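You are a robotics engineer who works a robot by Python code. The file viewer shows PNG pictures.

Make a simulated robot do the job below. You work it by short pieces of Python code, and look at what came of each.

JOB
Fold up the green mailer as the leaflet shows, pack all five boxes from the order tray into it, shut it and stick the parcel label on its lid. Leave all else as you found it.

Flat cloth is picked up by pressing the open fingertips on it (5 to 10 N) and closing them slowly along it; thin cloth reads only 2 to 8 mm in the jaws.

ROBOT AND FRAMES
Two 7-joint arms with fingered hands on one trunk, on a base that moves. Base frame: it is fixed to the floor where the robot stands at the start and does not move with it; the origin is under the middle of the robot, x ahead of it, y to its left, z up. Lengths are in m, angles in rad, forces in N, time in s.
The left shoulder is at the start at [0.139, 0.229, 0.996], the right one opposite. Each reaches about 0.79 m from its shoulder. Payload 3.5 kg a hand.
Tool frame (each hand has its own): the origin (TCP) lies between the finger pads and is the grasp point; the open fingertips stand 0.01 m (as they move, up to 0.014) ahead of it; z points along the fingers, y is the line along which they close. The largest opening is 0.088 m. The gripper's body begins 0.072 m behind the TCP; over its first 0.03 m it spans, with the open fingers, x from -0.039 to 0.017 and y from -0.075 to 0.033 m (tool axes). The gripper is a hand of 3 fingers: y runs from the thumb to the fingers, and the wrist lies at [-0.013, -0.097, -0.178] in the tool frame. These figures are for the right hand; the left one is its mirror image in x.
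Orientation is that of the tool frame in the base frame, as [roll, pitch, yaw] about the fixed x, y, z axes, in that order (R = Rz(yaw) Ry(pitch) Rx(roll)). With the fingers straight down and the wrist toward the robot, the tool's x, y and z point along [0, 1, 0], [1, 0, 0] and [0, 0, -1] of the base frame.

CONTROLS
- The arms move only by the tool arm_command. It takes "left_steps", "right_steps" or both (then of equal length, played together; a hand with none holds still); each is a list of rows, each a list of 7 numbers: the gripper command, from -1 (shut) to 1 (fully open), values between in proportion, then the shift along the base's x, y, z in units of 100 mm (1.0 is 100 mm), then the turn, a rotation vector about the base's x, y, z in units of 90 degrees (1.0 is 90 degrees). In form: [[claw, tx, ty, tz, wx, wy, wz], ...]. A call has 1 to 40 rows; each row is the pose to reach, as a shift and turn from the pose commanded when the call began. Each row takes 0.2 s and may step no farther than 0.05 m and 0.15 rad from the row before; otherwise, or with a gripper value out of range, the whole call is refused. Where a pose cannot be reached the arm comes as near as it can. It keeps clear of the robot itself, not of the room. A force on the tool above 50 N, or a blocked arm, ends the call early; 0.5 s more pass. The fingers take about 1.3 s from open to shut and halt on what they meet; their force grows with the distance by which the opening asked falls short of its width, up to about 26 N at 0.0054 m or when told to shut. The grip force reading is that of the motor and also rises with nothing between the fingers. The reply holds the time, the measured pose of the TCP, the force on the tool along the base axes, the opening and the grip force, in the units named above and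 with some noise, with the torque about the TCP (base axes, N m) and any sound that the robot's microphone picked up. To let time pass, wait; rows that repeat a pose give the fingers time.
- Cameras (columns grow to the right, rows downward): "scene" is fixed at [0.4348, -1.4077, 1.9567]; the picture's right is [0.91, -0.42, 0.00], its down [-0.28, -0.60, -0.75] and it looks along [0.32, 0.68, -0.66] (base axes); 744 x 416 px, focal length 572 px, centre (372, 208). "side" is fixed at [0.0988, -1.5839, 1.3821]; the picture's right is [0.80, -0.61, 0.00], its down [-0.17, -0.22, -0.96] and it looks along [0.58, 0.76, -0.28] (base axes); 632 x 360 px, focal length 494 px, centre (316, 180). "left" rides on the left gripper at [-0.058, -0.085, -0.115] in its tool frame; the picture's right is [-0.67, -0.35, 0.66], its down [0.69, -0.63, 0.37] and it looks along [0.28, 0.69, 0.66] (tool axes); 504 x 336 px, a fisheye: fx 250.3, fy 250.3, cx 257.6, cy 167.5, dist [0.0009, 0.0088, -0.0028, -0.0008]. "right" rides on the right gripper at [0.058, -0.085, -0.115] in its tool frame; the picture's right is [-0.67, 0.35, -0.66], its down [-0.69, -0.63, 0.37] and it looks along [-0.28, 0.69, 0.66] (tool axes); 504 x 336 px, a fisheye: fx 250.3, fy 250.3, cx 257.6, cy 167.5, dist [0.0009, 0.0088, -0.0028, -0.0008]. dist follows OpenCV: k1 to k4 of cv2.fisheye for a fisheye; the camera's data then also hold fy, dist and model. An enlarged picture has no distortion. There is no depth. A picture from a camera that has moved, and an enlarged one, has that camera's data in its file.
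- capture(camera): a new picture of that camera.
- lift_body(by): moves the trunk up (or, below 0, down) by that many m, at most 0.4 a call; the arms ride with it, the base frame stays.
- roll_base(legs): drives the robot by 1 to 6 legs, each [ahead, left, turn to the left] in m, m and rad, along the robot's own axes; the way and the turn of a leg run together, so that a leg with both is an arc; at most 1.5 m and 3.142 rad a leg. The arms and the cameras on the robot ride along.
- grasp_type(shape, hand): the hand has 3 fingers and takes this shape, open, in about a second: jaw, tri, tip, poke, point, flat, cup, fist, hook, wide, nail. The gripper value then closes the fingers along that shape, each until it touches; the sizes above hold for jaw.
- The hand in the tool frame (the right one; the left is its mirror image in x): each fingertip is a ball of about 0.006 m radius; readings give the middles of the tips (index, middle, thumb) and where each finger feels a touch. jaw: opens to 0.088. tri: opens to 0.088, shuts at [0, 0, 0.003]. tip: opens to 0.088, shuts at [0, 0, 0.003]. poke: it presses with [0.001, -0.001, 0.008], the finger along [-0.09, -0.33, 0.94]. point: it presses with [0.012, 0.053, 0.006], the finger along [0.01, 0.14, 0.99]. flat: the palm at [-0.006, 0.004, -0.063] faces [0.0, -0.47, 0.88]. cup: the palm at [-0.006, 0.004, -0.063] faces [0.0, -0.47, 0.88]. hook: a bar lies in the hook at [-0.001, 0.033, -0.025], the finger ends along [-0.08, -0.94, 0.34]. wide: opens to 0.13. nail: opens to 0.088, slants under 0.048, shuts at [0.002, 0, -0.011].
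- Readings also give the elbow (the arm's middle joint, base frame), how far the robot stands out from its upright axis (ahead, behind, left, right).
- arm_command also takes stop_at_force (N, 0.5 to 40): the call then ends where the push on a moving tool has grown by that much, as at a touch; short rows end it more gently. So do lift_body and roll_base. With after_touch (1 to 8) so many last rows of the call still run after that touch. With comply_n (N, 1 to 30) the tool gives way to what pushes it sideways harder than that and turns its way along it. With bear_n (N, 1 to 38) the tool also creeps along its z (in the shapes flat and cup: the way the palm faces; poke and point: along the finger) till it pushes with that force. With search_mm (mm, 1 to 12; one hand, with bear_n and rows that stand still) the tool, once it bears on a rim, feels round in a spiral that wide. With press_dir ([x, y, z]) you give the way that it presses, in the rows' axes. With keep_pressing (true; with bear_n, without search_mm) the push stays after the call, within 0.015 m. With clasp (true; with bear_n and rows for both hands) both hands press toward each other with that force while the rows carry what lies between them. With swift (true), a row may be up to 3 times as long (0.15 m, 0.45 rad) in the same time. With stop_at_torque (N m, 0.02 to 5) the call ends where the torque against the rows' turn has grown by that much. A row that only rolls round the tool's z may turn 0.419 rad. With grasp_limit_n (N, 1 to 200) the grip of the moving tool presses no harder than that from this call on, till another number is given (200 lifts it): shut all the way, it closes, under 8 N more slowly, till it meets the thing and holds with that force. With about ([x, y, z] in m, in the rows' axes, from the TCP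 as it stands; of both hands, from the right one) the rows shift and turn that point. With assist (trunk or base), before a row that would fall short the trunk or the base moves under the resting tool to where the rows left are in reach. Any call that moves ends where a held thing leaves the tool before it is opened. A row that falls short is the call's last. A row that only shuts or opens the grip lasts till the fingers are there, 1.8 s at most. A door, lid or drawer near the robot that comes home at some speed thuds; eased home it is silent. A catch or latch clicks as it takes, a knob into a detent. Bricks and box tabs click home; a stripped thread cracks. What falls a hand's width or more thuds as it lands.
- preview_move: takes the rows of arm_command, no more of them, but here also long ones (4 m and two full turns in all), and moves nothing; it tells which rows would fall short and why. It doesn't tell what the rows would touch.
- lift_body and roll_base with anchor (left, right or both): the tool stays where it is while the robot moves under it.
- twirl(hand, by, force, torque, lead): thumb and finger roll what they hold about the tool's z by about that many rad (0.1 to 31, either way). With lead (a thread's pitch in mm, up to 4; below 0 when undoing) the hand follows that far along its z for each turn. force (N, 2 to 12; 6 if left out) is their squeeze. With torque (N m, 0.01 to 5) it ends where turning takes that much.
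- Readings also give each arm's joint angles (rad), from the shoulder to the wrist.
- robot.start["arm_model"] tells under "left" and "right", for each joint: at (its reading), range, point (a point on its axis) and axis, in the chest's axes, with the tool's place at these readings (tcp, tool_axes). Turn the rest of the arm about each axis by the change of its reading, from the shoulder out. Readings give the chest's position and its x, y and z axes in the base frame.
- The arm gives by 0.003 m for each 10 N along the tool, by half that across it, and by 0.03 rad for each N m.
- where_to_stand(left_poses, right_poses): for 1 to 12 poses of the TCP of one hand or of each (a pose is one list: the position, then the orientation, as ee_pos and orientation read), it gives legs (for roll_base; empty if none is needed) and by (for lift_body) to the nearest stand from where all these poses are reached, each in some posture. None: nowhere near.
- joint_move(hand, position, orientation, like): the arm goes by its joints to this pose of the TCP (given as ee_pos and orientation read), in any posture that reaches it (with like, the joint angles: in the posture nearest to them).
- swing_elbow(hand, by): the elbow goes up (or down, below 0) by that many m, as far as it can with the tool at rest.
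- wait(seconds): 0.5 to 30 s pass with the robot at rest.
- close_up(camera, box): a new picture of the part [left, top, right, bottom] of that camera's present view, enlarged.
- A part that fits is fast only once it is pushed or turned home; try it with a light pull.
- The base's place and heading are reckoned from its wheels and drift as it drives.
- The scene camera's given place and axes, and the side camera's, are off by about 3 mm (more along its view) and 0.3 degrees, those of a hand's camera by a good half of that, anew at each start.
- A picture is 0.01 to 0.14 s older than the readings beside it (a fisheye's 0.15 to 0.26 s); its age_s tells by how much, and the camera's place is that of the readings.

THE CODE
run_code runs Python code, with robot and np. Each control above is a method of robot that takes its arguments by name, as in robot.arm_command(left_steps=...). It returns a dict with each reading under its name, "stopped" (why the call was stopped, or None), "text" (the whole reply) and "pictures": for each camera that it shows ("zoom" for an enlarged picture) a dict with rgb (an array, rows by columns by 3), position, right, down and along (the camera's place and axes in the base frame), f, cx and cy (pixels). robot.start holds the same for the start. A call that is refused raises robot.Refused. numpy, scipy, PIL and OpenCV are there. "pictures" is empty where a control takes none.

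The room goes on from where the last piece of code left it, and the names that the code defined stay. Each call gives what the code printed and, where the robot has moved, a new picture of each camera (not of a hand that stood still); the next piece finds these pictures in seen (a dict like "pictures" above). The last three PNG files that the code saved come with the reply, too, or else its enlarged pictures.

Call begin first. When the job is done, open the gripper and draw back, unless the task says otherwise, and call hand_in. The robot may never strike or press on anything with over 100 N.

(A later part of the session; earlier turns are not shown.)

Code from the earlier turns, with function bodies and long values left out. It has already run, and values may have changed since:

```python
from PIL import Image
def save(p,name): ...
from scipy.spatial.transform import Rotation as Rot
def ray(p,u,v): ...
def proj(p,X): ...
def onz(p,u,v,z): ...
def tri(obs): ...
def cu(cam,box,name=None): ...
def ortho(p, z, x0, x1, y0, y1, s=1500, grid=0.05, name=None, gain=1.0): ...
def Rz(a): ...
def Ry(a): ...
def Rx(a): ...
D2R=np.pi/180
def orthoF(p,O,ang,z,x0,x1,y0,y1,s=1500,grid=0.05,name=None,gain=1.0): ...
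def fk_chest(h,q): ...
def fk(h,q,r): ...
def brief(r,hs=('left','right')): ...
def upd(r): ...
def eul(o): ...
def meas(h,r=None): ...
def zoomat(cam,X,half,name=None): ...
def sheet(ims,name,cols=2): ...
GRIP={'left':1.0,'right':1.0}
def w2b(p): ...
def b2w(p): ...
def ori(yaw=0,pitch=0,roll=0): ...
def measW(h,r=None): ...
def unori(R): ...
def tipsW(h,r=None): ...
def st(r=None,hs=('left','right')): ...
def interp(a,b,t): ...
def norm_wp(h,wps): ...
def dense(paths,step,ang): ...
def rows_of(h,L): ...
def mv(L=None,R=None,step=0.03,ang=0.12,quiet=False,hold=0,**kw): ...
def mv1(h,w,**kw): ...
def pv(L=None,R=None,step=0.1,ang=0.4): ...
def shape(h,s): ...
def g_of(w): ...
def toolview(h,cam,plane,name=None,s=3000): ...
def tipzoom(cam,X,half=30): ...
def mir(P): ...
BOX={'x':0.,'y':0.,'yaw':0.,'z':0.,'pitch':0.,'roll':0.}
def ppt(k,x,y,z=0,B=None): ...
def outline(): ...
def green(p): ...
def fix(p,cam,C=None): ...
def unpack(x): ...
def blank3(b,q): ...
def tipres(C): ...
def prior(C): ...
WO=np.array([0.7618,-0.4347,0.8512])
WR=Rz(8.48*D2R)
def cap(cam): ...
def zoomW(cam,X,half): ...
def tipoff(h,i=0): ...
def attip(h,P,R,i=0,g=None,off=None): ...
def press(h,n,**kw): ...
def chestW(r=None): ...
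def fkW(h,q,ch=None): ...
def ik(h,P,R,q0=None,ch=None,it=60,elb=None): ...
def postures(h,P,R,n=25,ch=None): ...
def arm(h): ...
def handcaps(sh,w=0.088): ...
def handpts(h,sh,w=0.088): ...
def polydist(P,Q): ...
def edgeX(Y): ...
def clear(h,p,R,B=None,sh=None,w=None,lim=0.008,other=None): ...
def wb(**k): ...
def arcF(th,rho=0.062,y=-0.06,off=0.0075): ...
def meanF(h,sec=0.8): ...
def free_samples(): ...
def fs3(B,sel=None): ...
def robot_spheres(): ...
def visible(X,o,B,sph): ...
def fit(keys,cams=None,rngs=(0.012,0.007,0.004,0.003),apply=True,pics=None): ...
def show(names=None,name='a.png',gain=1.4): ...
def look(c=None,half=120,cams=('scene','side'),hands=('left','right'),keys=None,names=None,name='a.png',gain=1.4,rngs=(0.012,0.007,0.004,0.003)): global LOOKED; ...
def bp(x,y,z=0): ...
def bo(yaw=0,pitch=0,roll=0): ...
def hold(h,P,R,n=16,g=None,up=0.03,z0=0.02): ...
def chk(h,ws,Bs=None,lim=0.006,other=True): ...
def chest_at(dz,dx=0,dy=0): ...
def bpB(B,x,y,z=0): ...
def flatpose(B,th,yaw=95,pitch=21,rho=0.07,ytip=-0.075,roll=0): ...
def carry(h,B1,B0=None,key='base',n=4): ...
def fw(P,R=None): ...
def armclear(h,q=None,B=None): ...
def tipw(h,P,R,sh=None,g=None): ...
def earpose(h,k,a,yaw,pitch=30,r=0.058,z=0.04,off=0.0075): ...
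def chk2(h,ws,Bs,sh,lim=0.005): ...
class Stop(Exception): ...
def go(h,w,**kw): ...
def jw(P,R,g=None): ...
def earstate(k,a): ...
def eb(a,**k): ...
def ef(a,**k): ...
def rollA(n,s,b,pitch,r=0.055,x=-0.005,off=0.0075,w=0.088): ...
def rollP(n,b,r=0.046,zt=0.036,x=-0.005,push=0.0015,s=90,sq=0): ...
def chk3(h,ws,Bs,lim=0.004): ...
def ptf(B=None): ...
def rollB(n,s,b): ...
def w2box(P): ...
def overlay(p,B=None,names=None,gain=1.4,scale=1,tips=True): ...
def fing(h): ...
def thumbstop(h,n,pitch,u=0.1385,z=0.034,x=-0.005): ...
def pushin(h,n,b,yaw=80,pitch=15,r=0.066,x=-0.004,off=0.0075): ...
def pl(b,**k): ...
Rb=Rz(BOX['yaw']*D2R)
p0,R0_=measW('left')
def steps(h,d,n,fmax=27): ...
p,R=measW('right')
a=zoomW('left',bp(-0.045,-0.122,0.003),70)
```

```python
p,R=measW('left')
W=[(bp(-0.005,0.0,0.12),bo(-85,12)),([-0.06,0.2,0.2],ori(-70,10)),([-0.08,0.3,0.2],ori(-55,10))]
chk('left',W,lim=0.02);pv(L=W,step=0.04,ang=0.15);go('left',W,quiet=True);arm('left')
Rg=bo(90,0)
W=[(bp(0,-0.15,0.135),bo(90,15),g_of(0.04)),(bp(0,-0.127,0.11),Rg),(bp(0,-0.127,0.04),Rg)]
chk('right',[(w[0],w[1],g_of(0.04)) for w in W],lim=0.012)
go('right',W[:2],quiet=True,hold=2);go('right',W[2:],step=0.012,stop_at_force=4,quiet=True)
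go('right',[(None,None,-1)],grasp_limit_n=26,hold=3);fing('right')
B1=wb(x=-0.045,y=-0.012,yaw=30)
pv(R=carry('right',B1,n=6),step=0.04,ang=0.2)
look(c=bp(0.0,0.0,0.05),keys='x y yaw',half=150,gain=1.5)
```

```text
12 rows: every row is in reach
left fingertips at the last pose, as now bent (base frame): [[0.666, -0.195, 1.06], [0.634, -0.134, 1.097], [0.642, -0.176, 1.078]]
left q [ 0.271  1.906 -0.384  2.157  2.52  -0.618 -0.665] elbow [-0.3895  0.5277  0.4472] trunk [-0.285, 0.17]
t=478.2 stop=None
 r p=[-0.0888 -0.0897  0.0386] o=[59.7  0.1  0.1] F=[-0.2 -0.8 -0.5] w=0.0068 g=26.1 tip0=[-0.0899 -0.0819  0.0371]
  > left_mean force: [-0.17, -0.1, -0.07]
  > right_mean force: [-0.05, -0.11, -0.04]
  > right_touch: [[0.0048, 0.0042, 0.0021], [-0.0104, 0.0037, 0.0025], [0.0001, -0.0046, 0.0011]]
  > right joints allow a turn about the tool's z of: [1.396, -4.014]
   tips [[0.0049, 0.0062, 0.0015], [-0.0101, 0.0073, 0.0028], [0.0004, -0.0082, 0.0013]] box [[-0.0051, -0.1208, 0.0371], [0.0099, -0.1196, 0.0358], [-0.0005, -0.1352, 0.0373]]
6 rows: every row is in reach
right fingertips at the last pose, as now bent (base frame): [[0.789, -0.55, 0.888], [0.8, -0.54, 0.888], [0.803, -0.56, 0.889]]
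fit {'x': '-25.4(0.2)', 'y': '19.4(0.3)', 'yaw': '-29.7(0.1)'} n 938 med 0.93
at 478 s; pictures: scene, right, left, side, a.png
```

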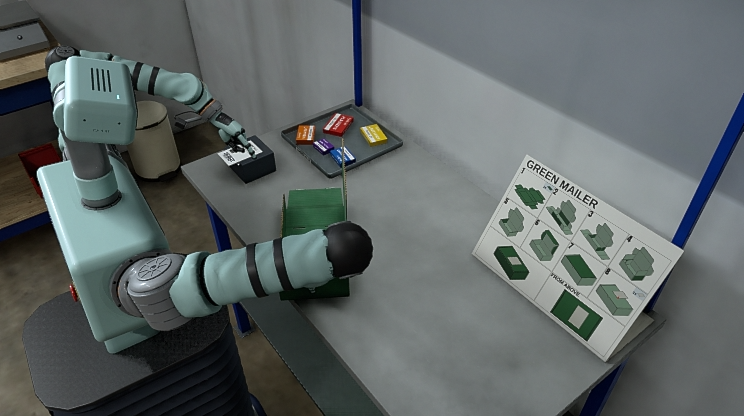

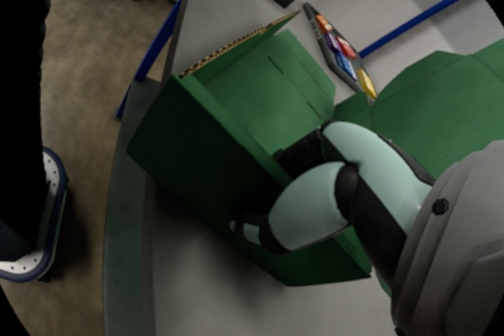

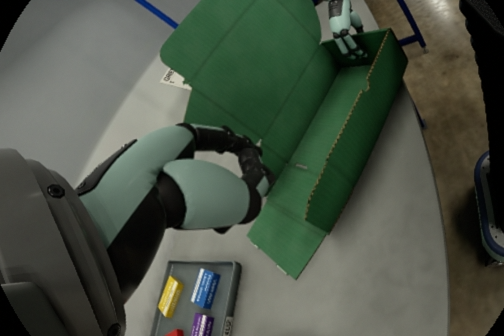

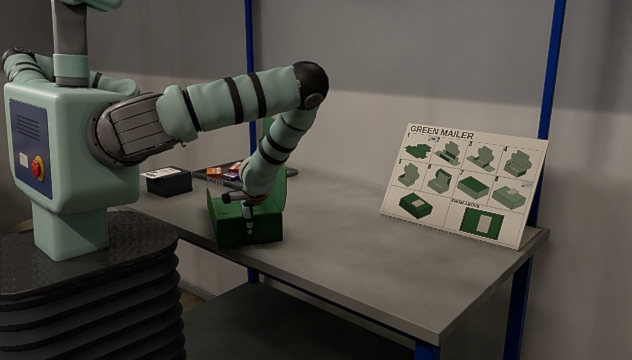

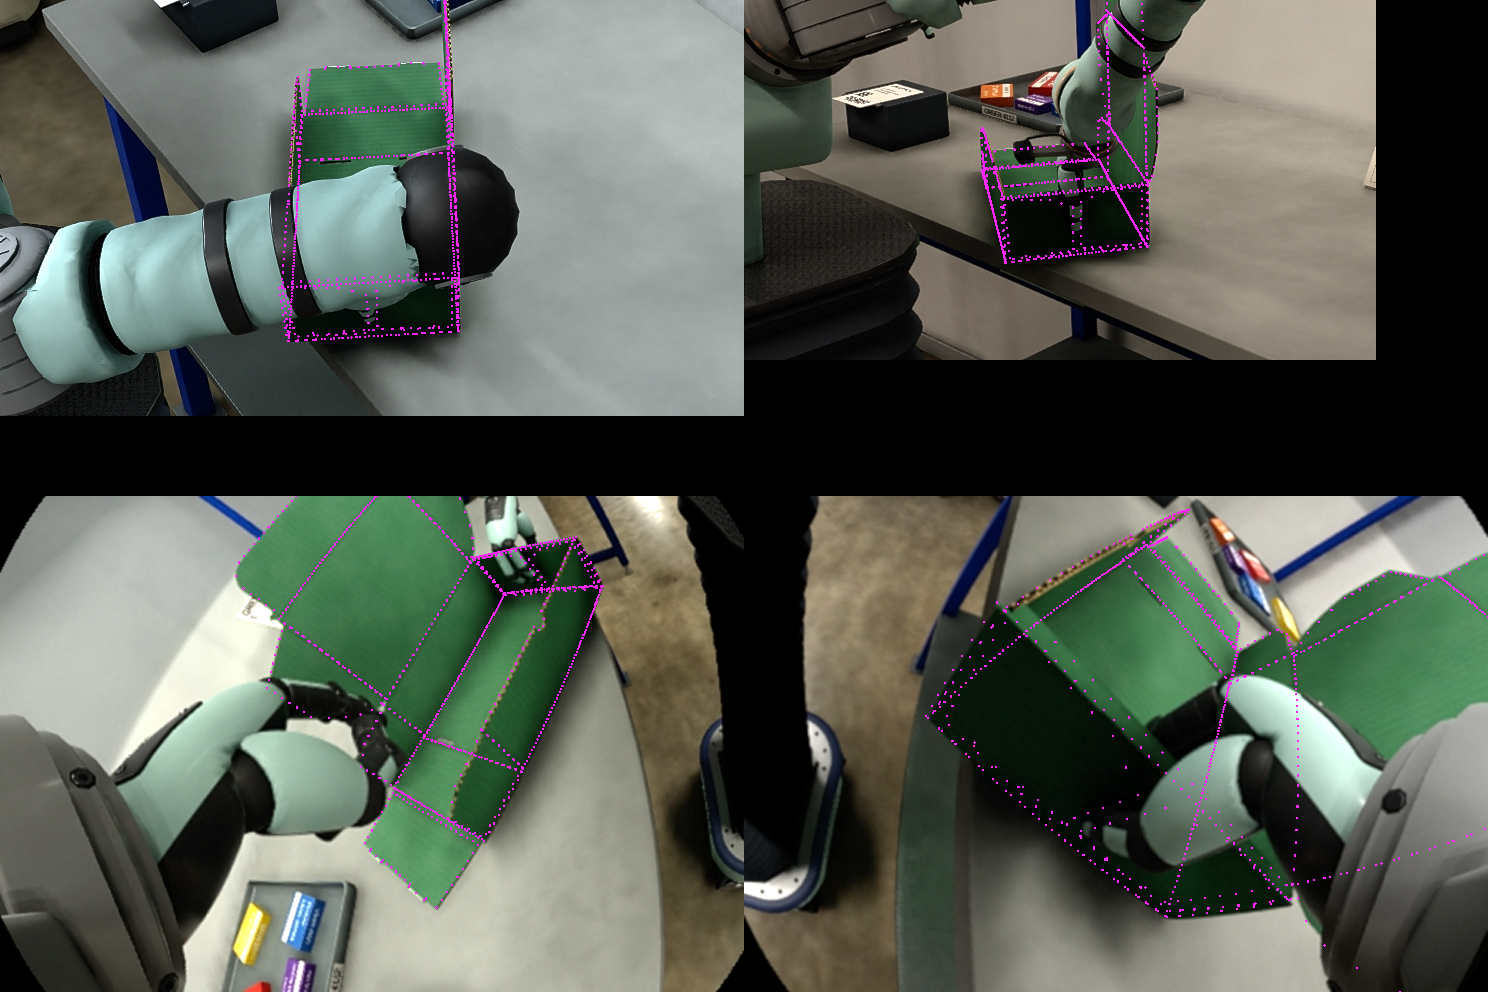

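```python
go('left',[([-0.06,0.38,0.24],ori(-50,10))],quiet=True)
ps=cap('scene');pd=cap('side')
print(b2w(tri([(ps,224,343),(pd,177,246)])[0]),tri([(ps,224,343),(pd,177,246)])[1])
def orthoW(p,z,x0,x1,y0,y1,**k): return orthoF(p,WO[:2],8.48*D2R,WO[2]+z,x0,x1,y0,y1,**k)
a=orthoW(ps,0.0,-0.6,0.55,-0.5,0.75,s=800,grid=0.1,name='a.png',gain=1.8)
pz=fix(cu('side',[60,190,260,305]),'side');Image.fromarray(np.clip(pz['rgb']*2.5,0,255).astype(np.uint8)).save('b.png')
```

```text
[-0.3405 -0.1659  0.0992] [0.0001, 0.0001]
at 479 s; pictures: scene, left, side, a.png, b.png
```

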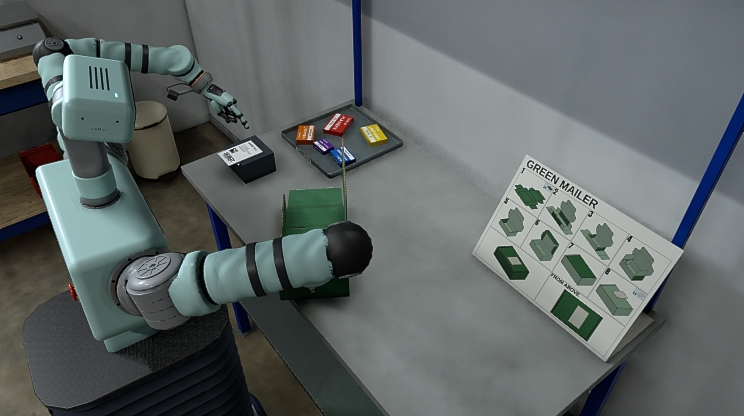

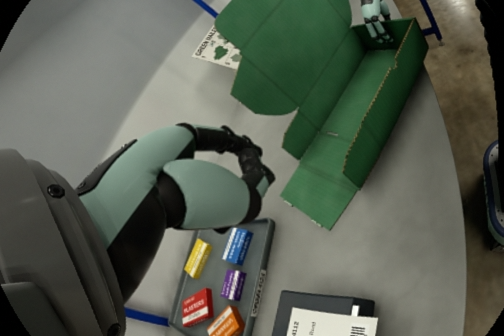

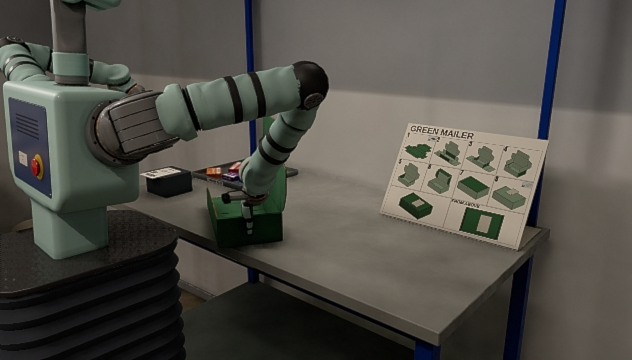

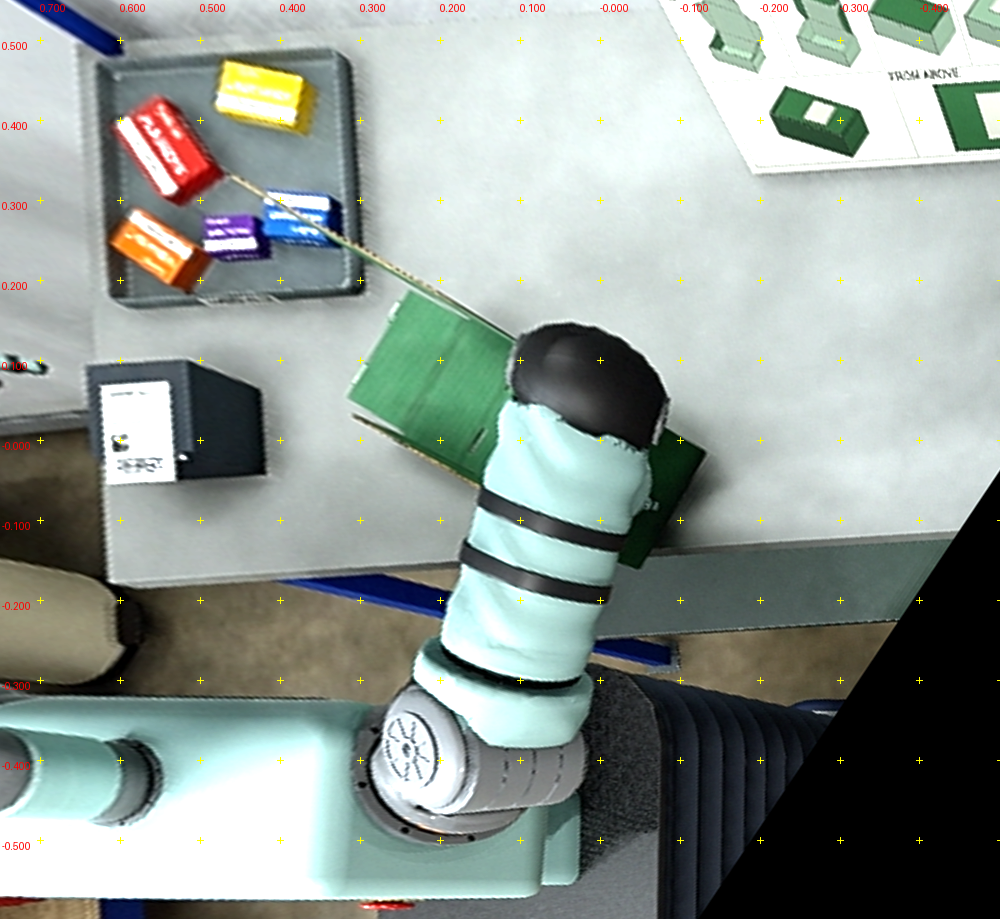

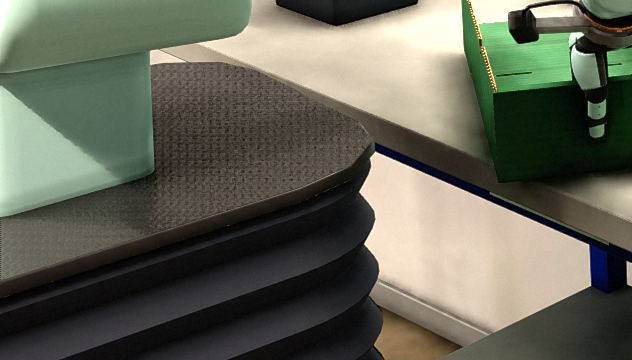

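```python
def edgeX(Y): return -0.142-0.066*Y
p,R=measW('right');go('right',[(p+[0,0,0.002],None)],quiet=True)
B1=wb(x=-0.038,y=-0.012,yaw=32)
go('right',carry('right',B1,n=6),step=0.008,ang=0.04)
BOX.update(B1);BOX['yaw']=27
look(c=bp(0.0,0.0,0.05),keys='x y yaw',half=160,gain=1.5,rngs=(0.03,0.02,0.012,0.007,0.004))
```

```text
t=486.4 stop=None
 r p=[ 0.0272 -0.1176  0.0409] o=[121.    0.1   0.2] F=[ 1.1  0.  -0.4] w=0.0059 g=26.3 tip0=[ 0.0183 -0.1128  0.0381]
  > right_touch: [[0.005, 0.0053, 0.0026], [-0.0091, 0.003, 0.0019], [-0.0005, -0.0055, 0.001]]
  > right joints allow a turn about the tool's z of: [3.665, -6.283]
fit {'x': '-24.8(0.2)', 'y': '-2.2(0.2)', 'yaw': '25.1(0.1)'} n 960 med 1.01
at 486 s; pictures: scene, right, side, a.png
```

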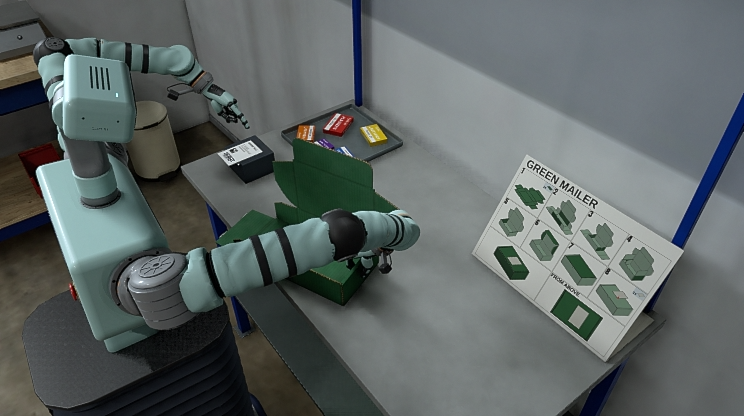

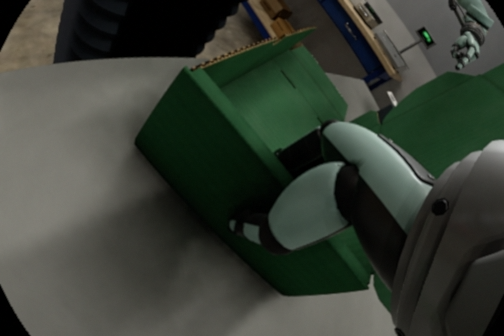

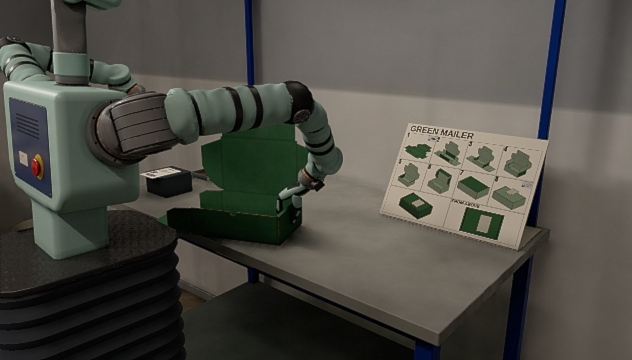

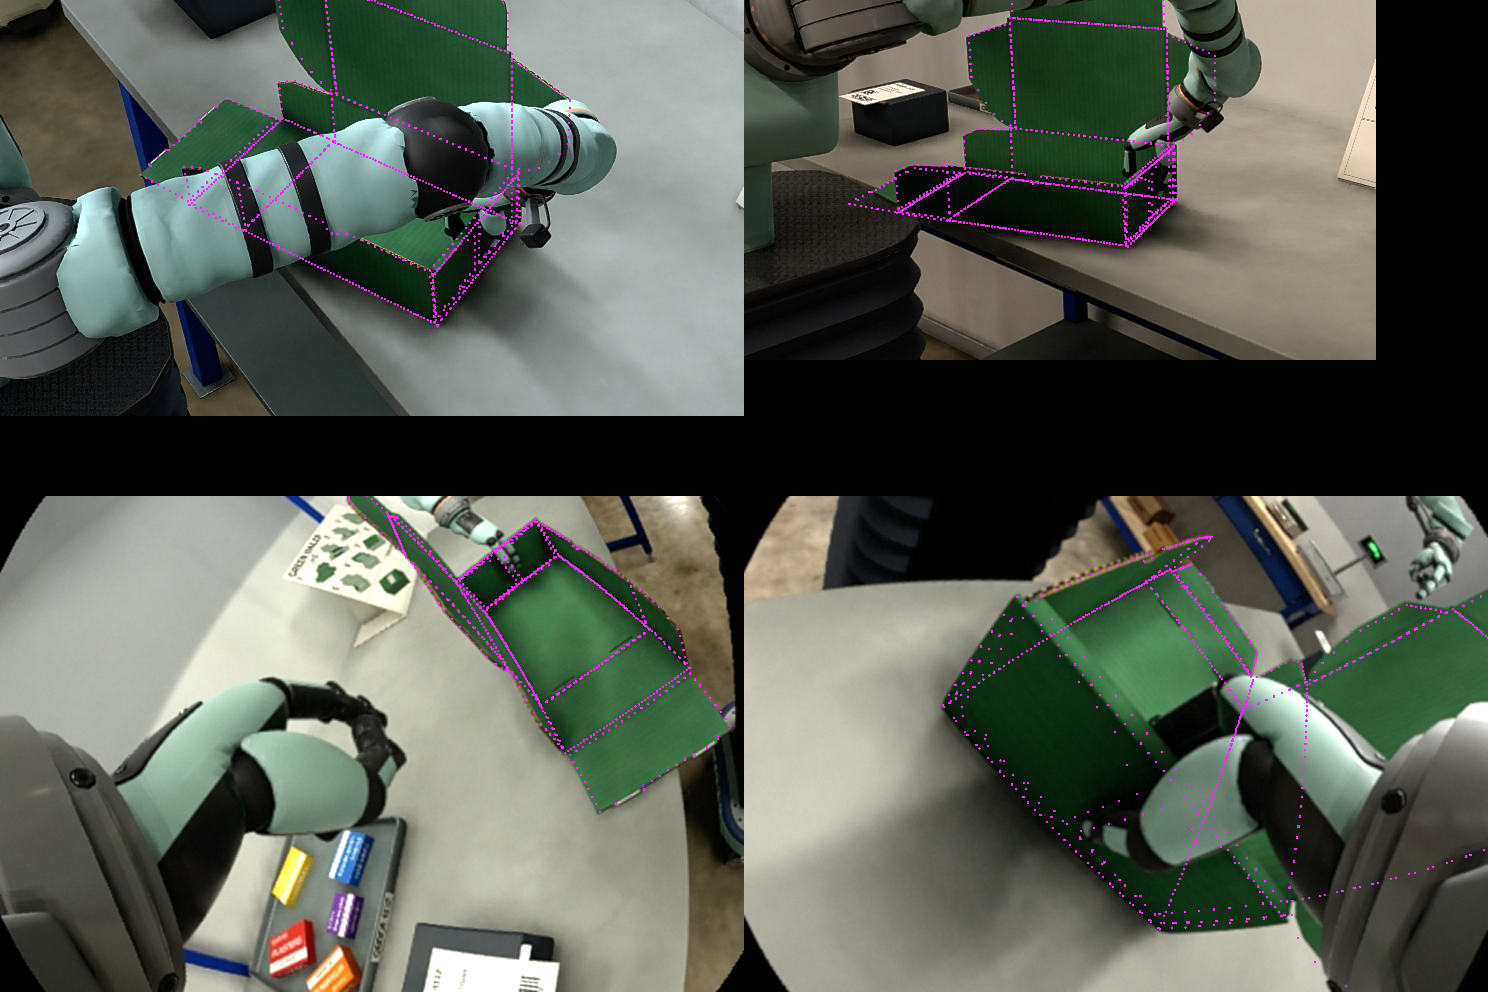

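```python
p,R=measW('right')
go('right',[(p+[-0.003,-0.002,0],ori(129.5))],step=0.008,ang=0.03,quiet=True)
go('right',[(p+[-0.003,-0.002,-0.002],ori(124))],step=0.008,ang=0.03,quiet=True)
go('right',[(None,None,g_of(0.04))],hold=3,quiet=True)
p,R=measW('right');go('right',[(p+[0,0,0.075],None)],step=0.015,quiet=True)
BOX.update(yaw=32,x=-0.04,y=-0.012)
look(c=bp(0.0,0.0,0.05),keys='x y yaw front back',half=160,gain=1.5,rngs=(0.02,0.012,0.007,0.004))
W=[(bp(-0.01,-0.09,0.125),bo(65),g_of(0.07)),(bp(0.0,-0.03,0.11),bo(55),g_of(0.07)),(bp(0.0,-0.03,0.03),bo(55),g_of(0.07))]
chk('right',W+[(bp(0,-0.03,0.012),bo(55),g_of(0.07))],lim=0.015);pv(R=W,step=0.04,ang=0.15)
def ebl(a,**k): return earpose('left','ebL',a,100-min(a,80)*0.25,pitch=25,z=0.025,r=0.06,**k)
Wl=[tipw('left',bp(0.11,0.27,0.12),bo(-95,22)),tipw('left',bp(0.125,0.22,0.04),bo(-100,25)),ebl(0,off=0.02)]
chk2('left',Wl+[ebl(a) for a in(0,60,128)],[wb(ebL=a) for a in(0,0,0,0,60,128)],'point',lim=0.01)
pv(L=Wl+[ebl(a) for a in(0,40,80,128)],step=0.04,ang=0.15)
```

```text
fit {'x': '-48.6(0.2)', 'y': '-15.5(0.2)', 'yaw': '36.5(0.1)', 'front': '92.9(0.3)', 'back': '88.4(0.2)'} n 1063 med 0.9
  wp 3 {'mid:base': 0.0, 'thumb:base': 1.0, 'index:base': 0.0, 'mid:table': 3.0, 'thumb:table': 4.0, 'index:table': 3.0}
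7 rows: every row is in reach
right fingertips at the last pose, as now bent (base frame): [[0.728, -0.455, 0.877], [0.741, -0.452, 0.877], [0.741, -0.505, 0.877]]
  wp 0 {}
  wp 1 {}
  wp 2 {}
  wp 3 {'thumb:ebL': 9.8, 'index:ebL': 0.0}
  wp 4 {'index:ebL': -0.0}
  wp 5 {'index:ebL': 0.0}
17 rows: left hand would fall short: row 4, 5, 6, 7, 8, 9, 10, 11, 12, 13, 14, 15, 16, 17 (row 4: joint 3, 5 at its end (1 is at the shoulder); short by 0.023 m and 0.035 rad; another posture of the arm reaches the last pose; with assist the robot looks for a place from which the rows are in reach)
left fingertips at the last pose, as now bent (base frame): [[0.673, -0.366, 0.879], [0.623, -0.308, 0.898], [0.642, -0.35, 0.888]]
at 492 s; pictures: scene, right, side, a.png
```

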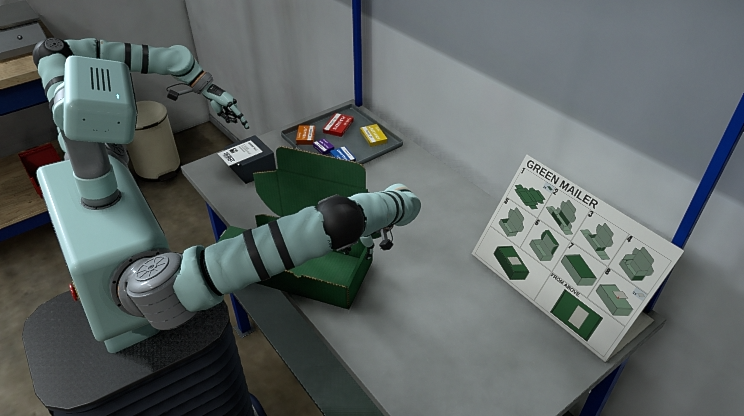

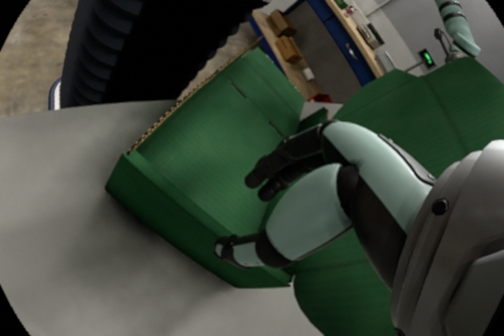

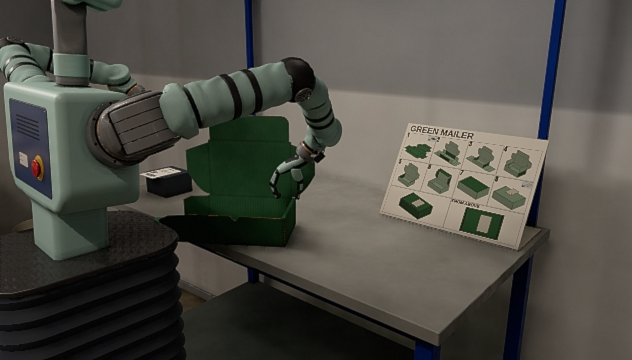

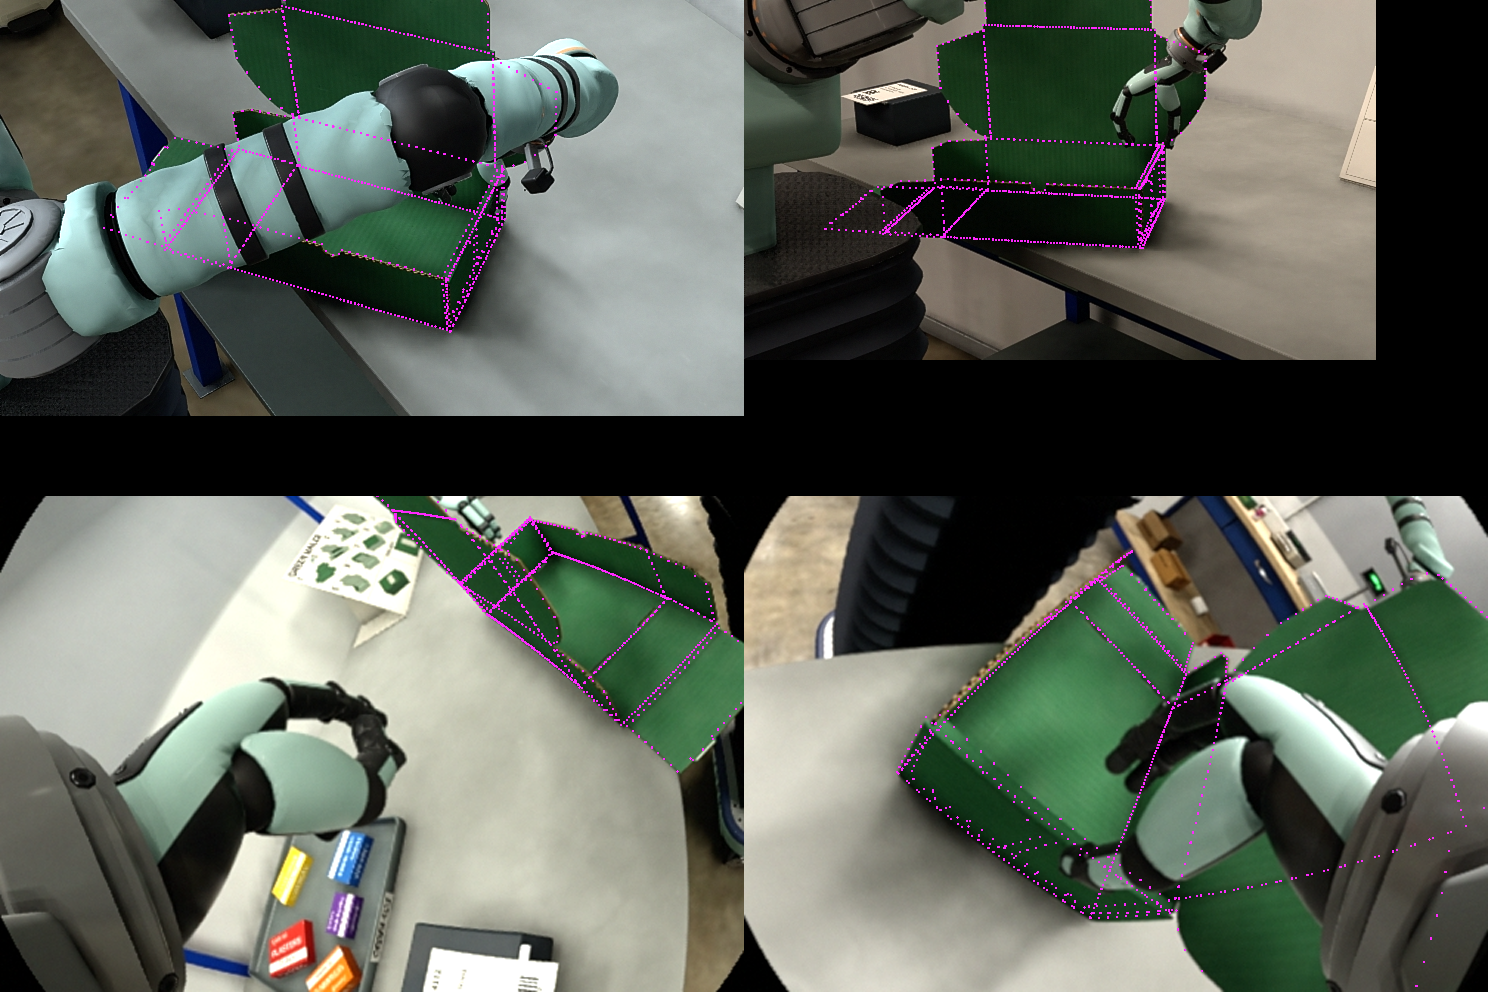

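```python
go('right',[(bp(0,-0.127,0.10),bo(90)),(bp(0,-0.127,0.04),bo(90))],step=0.012,stop_at_force=4,quiet=True)
go('right',[(None,None,-1)],hold=3,quiet=True)
p,R=measW('right')
go('right',[(p+[-0.001,-0.004,0.001],ori(114))],step=0.008,ang=0.03,quiet=True)
go('right',[(p+[-0.001,-0.004,0.0],ori(119))],step=0.008,ang=0.03,quiet=True)
go('right',[(None,None,g_of(0.04))],hold=3,quiet=True)
p,R=measW('right');go('right',[(p+[0,0,0.075],None)],step=0.015,quiet=True)
BOX.update(yaw=30,x=-0.038,y=-0.012)
look(c=bp(0.0,0.0,0.05),keys='x y yaw front back',half=160,gain=1.5,rngs=(0.02,0.012,0.007,0.004))
def jm(h,P,R,like=None):
    kw={} if like is None else {'like':[float(x) for x in like]}
    r=upd(robot.joint_move(hand=h,position=[float(x) for x in w2b(P)],orientation=[float(x) for x in Rot.from_matrix(WR@R).as_euler('xyz')],**kw));st(r,[h]);arm(h);return r
go('left',[([-0.08,0.48,0.26],ori(-50,15))],quiet=True)
q,e,pts=ik('left',np.array([-0.08,0.48,0.26]),ori(-55,20),[0.3,1.4,-0.7,1.9,-0.8,0.6,1.4]);print(q,e,pts[3])
for o in postures('left',*ebl(60)[:2],16)[:6]: print('  %.2f'%o[0],o[1],o[2])
```

```text
fit {'x': '-40.2(0.2)', 'y': '-14.9(0.2)', 'yaw': '31.2(0.1)', 'front': '92.4(0.3)', 'back': '88.5(0.2)'} n 1050 med 0.81
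[-0.0664  2.2203 -0.5256  1.5424 -0.0216  1.3274  0.8404] 0.00018161350492839194 [-0.3876  0.4945  0.519 ]
  0.40 [-0.1621  0.6129 -0.1263  2.1097 -2.1454  0.9878  2.0816] [-0.4714  0.416   0.1065]
  0.38 [ 0.1642  1.2279 -0.763   2.1293  1.1965 -0.1933 -0.2331] [-0.3825  0.5196  0.2349]
  0.38 [ 0.3366  1.3177 -0.9951  2.1371  0.1999 -0.0745  0.7726] [-0.3557  0.5249  0.2637]
  0.38 [ 0.3584  1.3256 -1.0233  2.1378 -0.0398 -0.0733  1.0187] [-0.3527  0.5251  0.2667]
  0.36 [-0.1089 -0.0412  0.2999  2.1127  1.5727 -1.7806 -0.5525] [-0.4625  0.2418  0.0526]
  0.24 [ 1.3905  1.2523 -2.3259  2.1305  1.6184  0.7403 -0.7754] [-0.2236  0.4766  0.3703]
at 507 s; pictures: scene, right, left, side, a.png
```

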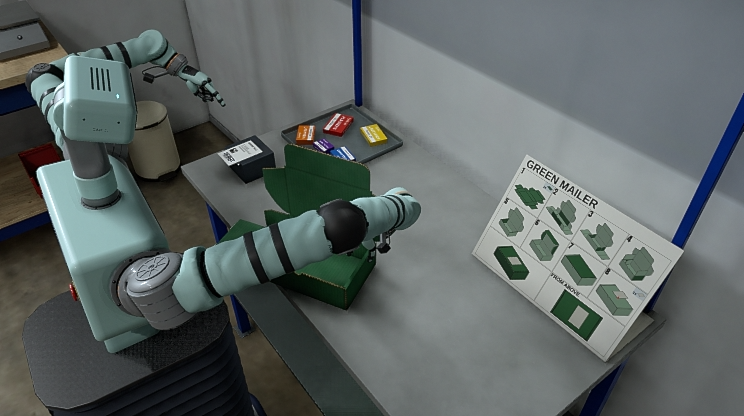

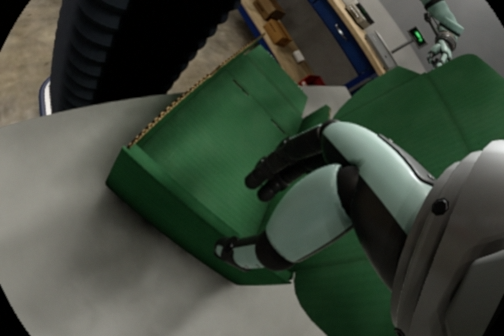

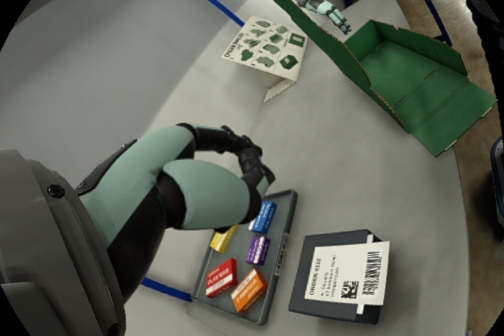

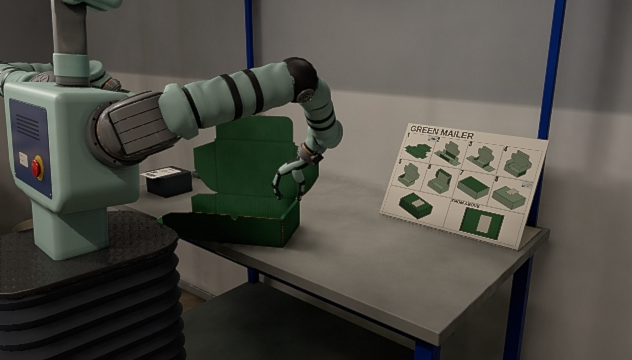

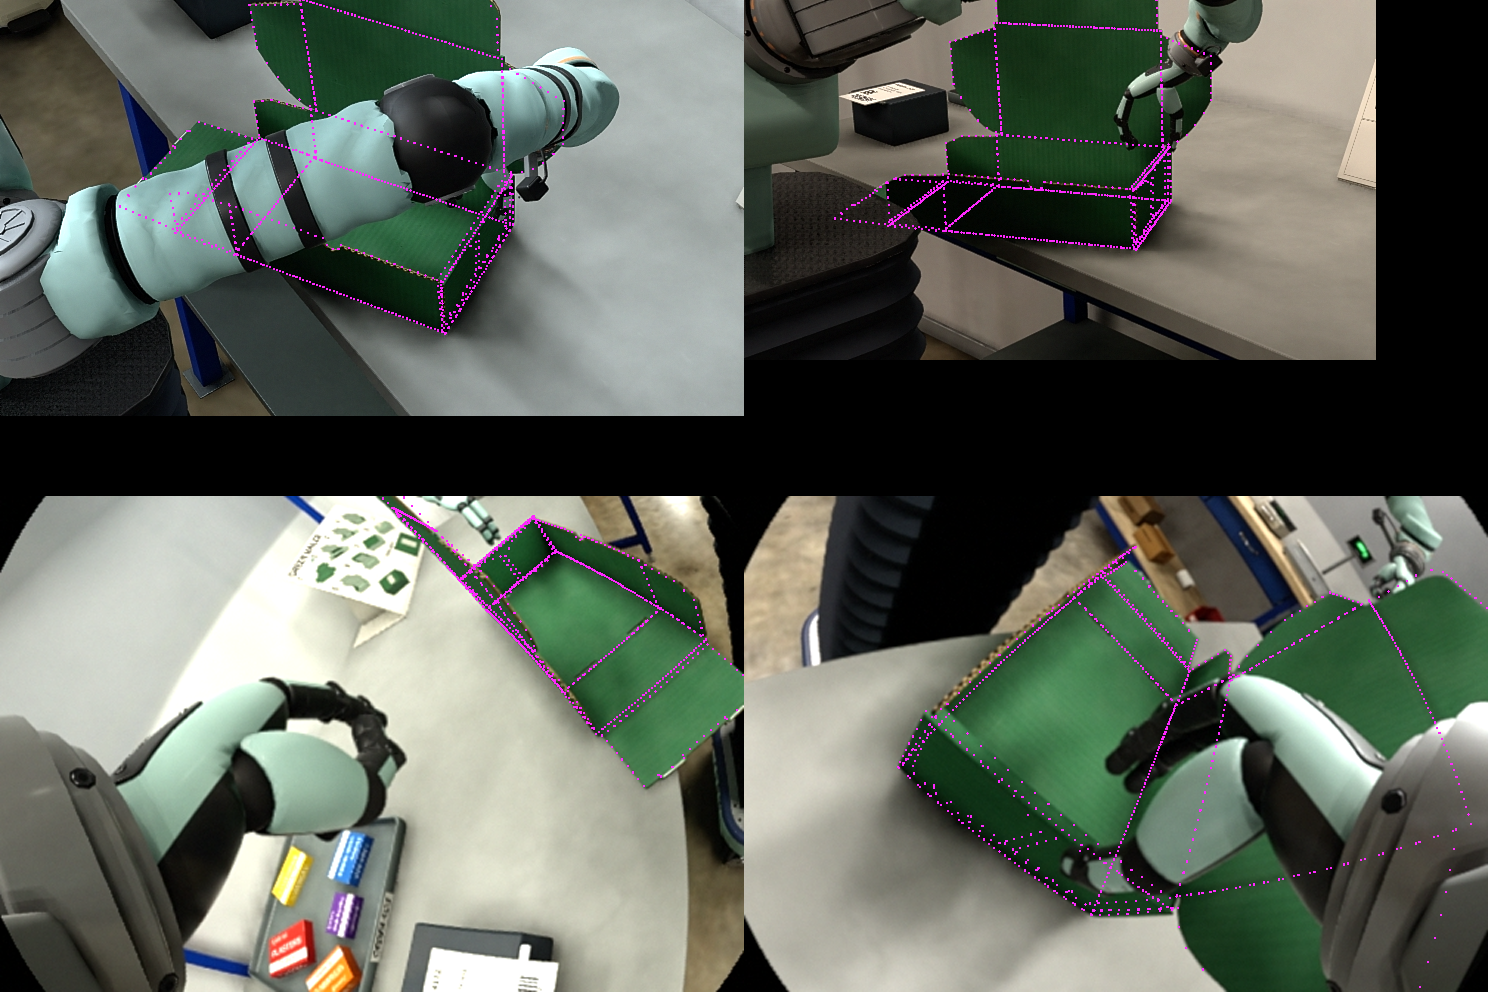

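```python
jm('left',np.array([-0.08,0.48,0.26]),ori(-55,20),q)
r=upd(robot.lift_body(by=0.04,anchor='both'))
W=[(bp(-0.01,-0.09,0.125),bo(65),g_of(0.07)),(bp(0.0,-0.03,0.11),bo(55),g_of(0.07)),(bp(0.0,-0.03,0.03),bo(55),g_of(0.07))]
go('right',W,step=0.02,quiet=True)
mv(R=[(bp(0,-0.03,0.004),bo(55))],step=0.003,stop_at_force=3,quiet=True);press('right',18);arm('right')
Wl=[tipw('left',bp(0.11,0.27,0.12),bo(-95,22)),tipw('left',bp(0.125,0.22,0.04),bo(-100,25)),ebl(0,off=0.02)]
r=pv(L=Wl+[ebl(a) for a in(0,40,80,128)],step=0.04,ang=0.15)
if 'every row' in r['text']:
    go('left',Wl,step=0.025);arm('left')
    look(c=bp(0.0,0.05,0.05),keys='x y yaw front back ebL efL lfL',half=160,gain=1.5)
```

```text
t=510.1 stop=None
 l p=[-0.0786  0.4788  0.26  ] o=[-54.9  20.2   0. ] F=[-0.6 -0.1  0.6] w=0.0000 g=0.1 tip0=[-0.0599  0.4315  0.2789]
left q [-0.012  2.22  -0.578  1.562 -0.021  1.325  0.834] elbow [-0.3904  0.4933  0.524 ] trunk [-0.285, 0.17]
t=518.7 stop=None
 r p=[-0.0231 -0.0396  0.0097] o=[86.5  0.9 -0.3] F=[-2.  -3.9 19. ] w=0.0701 g=0.0 tip0=[-0.0261  0.0011  0.0069]
  > left_mean force: [-0.08, -0.14, -0.06]
  > right_mean force: [-0.97, -1.65, 16.16]
  > right_still pressing with: 18
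  > right_touch: [-, [-0.008, 0.0409, 0.0101], [0.0032, -0.0462, 0.0085]]
  > right joints allow a turn about the tool's z of: [2.094, -3.84]
right q [ 1.576  0.569 -2.157  1.459 -0.192  0.309  1.463] elbow [-0.1306 -0.2937  0.4025] trunk [-0.323, 0.131]
18 rows: every row is in reach
left fingertips at the last pose, as now bent (base frame): [[0.691, -0.361, 0.878], [0.647, -0.298, 0.897], [0.663, -0.341, 0.888]]
t=523.0 stop=None
 l p=[-0.0531  0.2496  0.004 ] o=[-68.6  25.   -0.2] F=[ 0.3 -0.1  0.2] w=0.0000 g=0.2 tip0=[-0.0468  0.2009  0.027 ]
  > right_still pressing with: 18
  > right_touch: [-, [-0.0085, 0.0411, 0.0098], [0.0019, -0.0457, 0.0091]]
  > left joints allow a turn about the tool's z of: [3.84, -2.443]
left q [ 0.377  1.105 -0.829  1.546 -0.892  0.757  1.265] elbow [-0.3361  0.4951  0.2605] trunk [-0.323, 0.131]
fit {'x': '-39.5(0.2)', 'y': '-14.5(0.2)', 'yaw': '31.3(0.1)', 'front': '91.0(0.4)', 'back': '88.5(0.1)', 'ebL': '-1.4(0.7)', 'efL': '-0.2(1.5)', 'lfL': '0.8(0.9)'} n 897 med 0.6
at 523 s; pictures: scene, right, left, side, a.png
```

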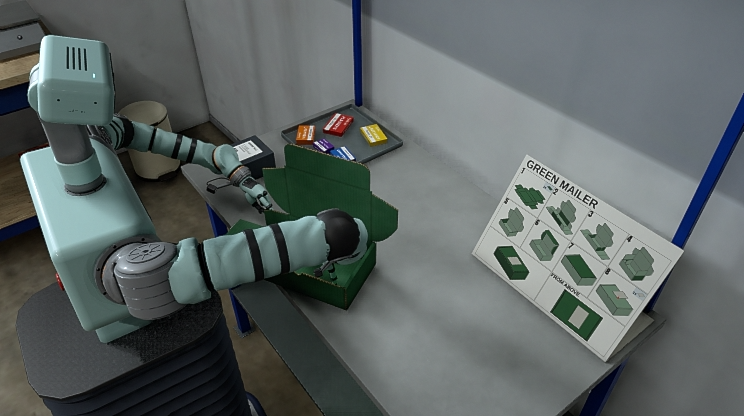

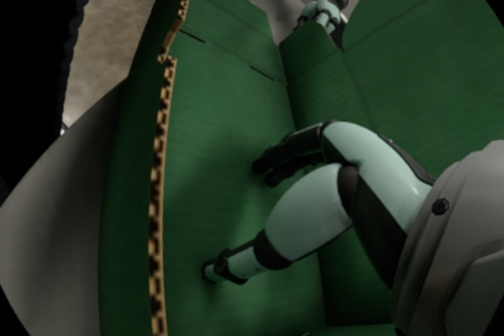

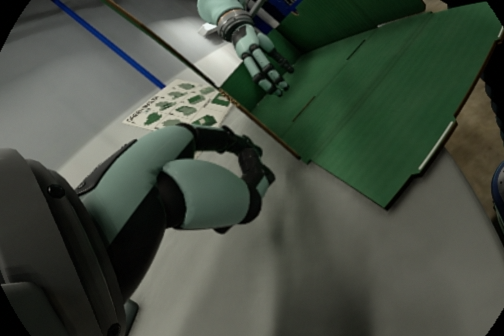

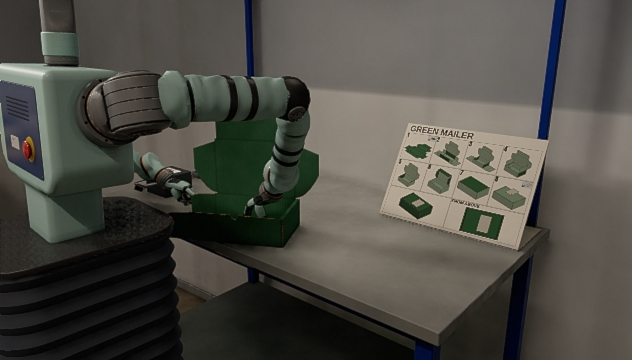

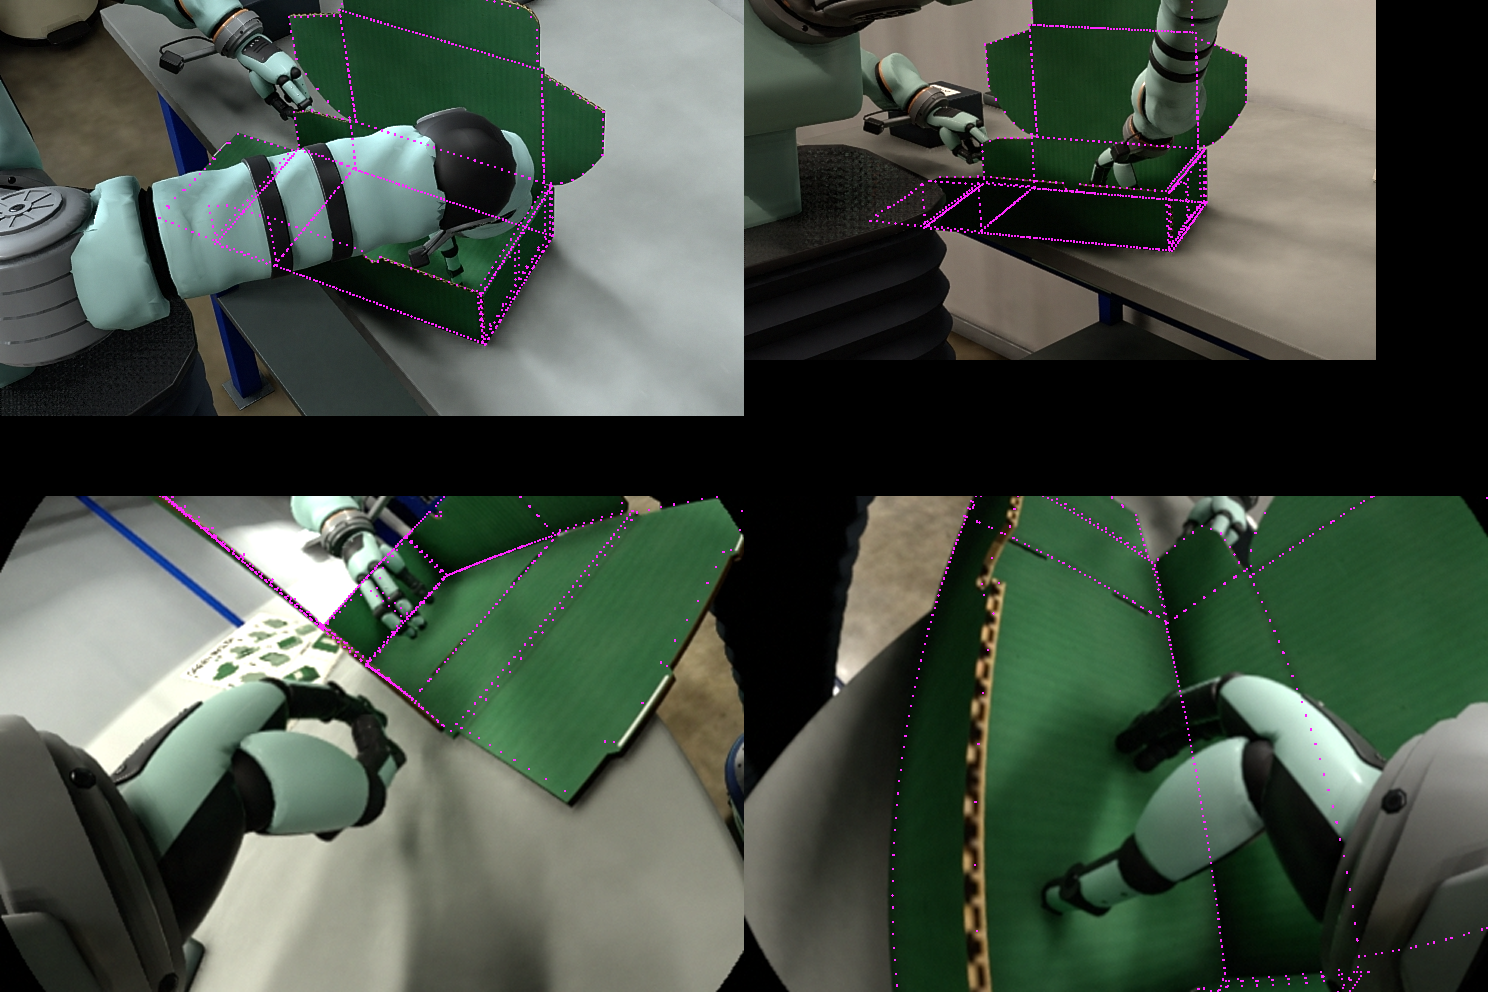

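```python
BOX.update(ebL=0,efL=0)
go('left',[ebl(a) for a in(0,12,25,40)],step=0.006,stop_at_force=6);print(meanF('left'))
go('left',[ebl(a) for a in(55,70,85,100,112,121,127)],step=0.008,stop_at_force=6);print(meanF('left'))
go('left',[ebl(a) for a in(110,95,78)]+[ebl(78,off=0.025)],step=0.012,quiet=True)
BOX.update(ebL=88)
look(c=bp(0.0,0.05,0.05),keys='x y yaw back ebL',half=160,gain=1.5,rngs=(0.02,0.012,0.007,0.004))
def efl(a,**k): return earpose('left','efL',a,82,pitch=22,z=0.025,r=0.058,**k)
W0=[tipw('left',bp(0.0,0.25,0.04),bo(-85,22)),tipw('left',bp(-0.105,0.235,0.035),bo(-85,22)),efl(0,off=0.016)]
chk2('left',W0+[efl(a) for a in(0,60,128)],[wb(efL=a) for a in(0,0,0,0,60,128)],'point',lim=0.008)
pv(L=W0+[efl(a) for a in(0,40,80,128)],step=0.04,ang=0.15)
```

```text
t=526.2 stop=None
 l p=[-0.0996  0.2102  0.0025] o=[-58.5  25.   -0.1] F=[0.4 1.3 0.2] w=0.0000 g=0.1 tip0=[-0.0847  0.1637  0.0245]
  > left_touch: [[-0.0159, 0.0567, 0.004], -, -]
  > right_still pressing with: 18
  > right_touch: [-, [-0.0082, 0.0415, 0.0095], [0.0032, -0.0462, 0.009]]
  > left joints allow a turn about the tool's z of: [3.84, -2.793]
[-0.38  0.99  0.06]
t=531.4 stop=None
 l p=[-0.0839  0.1269  0.0064] o=[-48.9  25.2   0.3] F=[-0.9 -0.8 -0.2] w=0.0000 g=0.0 tip0=[-0.0612  0.083   0.029 ]
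  > left_touch: [[-0.0093, 0.0588, 0.0041], -, -]
  > right_still pressing with: 18
  > right_touch: [-, [-0.0077, 0.0419, 0.0101], [0.0026, -0.0467, 0.008]]
  > left joints allow a turn about the tool's z of: [4.538, -2.443]
[-0.89  0.49 -0.08]
fit {'x': '-39.9(0.2)', 'y': '-14.8(0.2)', 'yaw': '31.3(0.1)', 'back': '88.1(0.1)', 'ebL': '87.2(0.8)'} n 851 med 0.61
  wp 0 {}
  wp 1 {}
  wp 2 {'mid:efL': 7.3}
  wp 3 {'index:efL': -0.3}
  wp 4 {'index:efL': 0.0}
  wp 5 {'index:efL': 0.0}
15 rows: every row is in reach
left fingertips at the last pose, as now bent (base frame): [[0.637, -0.401, 0.876], [0.597, -0.338, 0.899], [0.611, -0.382, 0.888]]
at 535 s; pictures: scene, right, left, side, a.png
```

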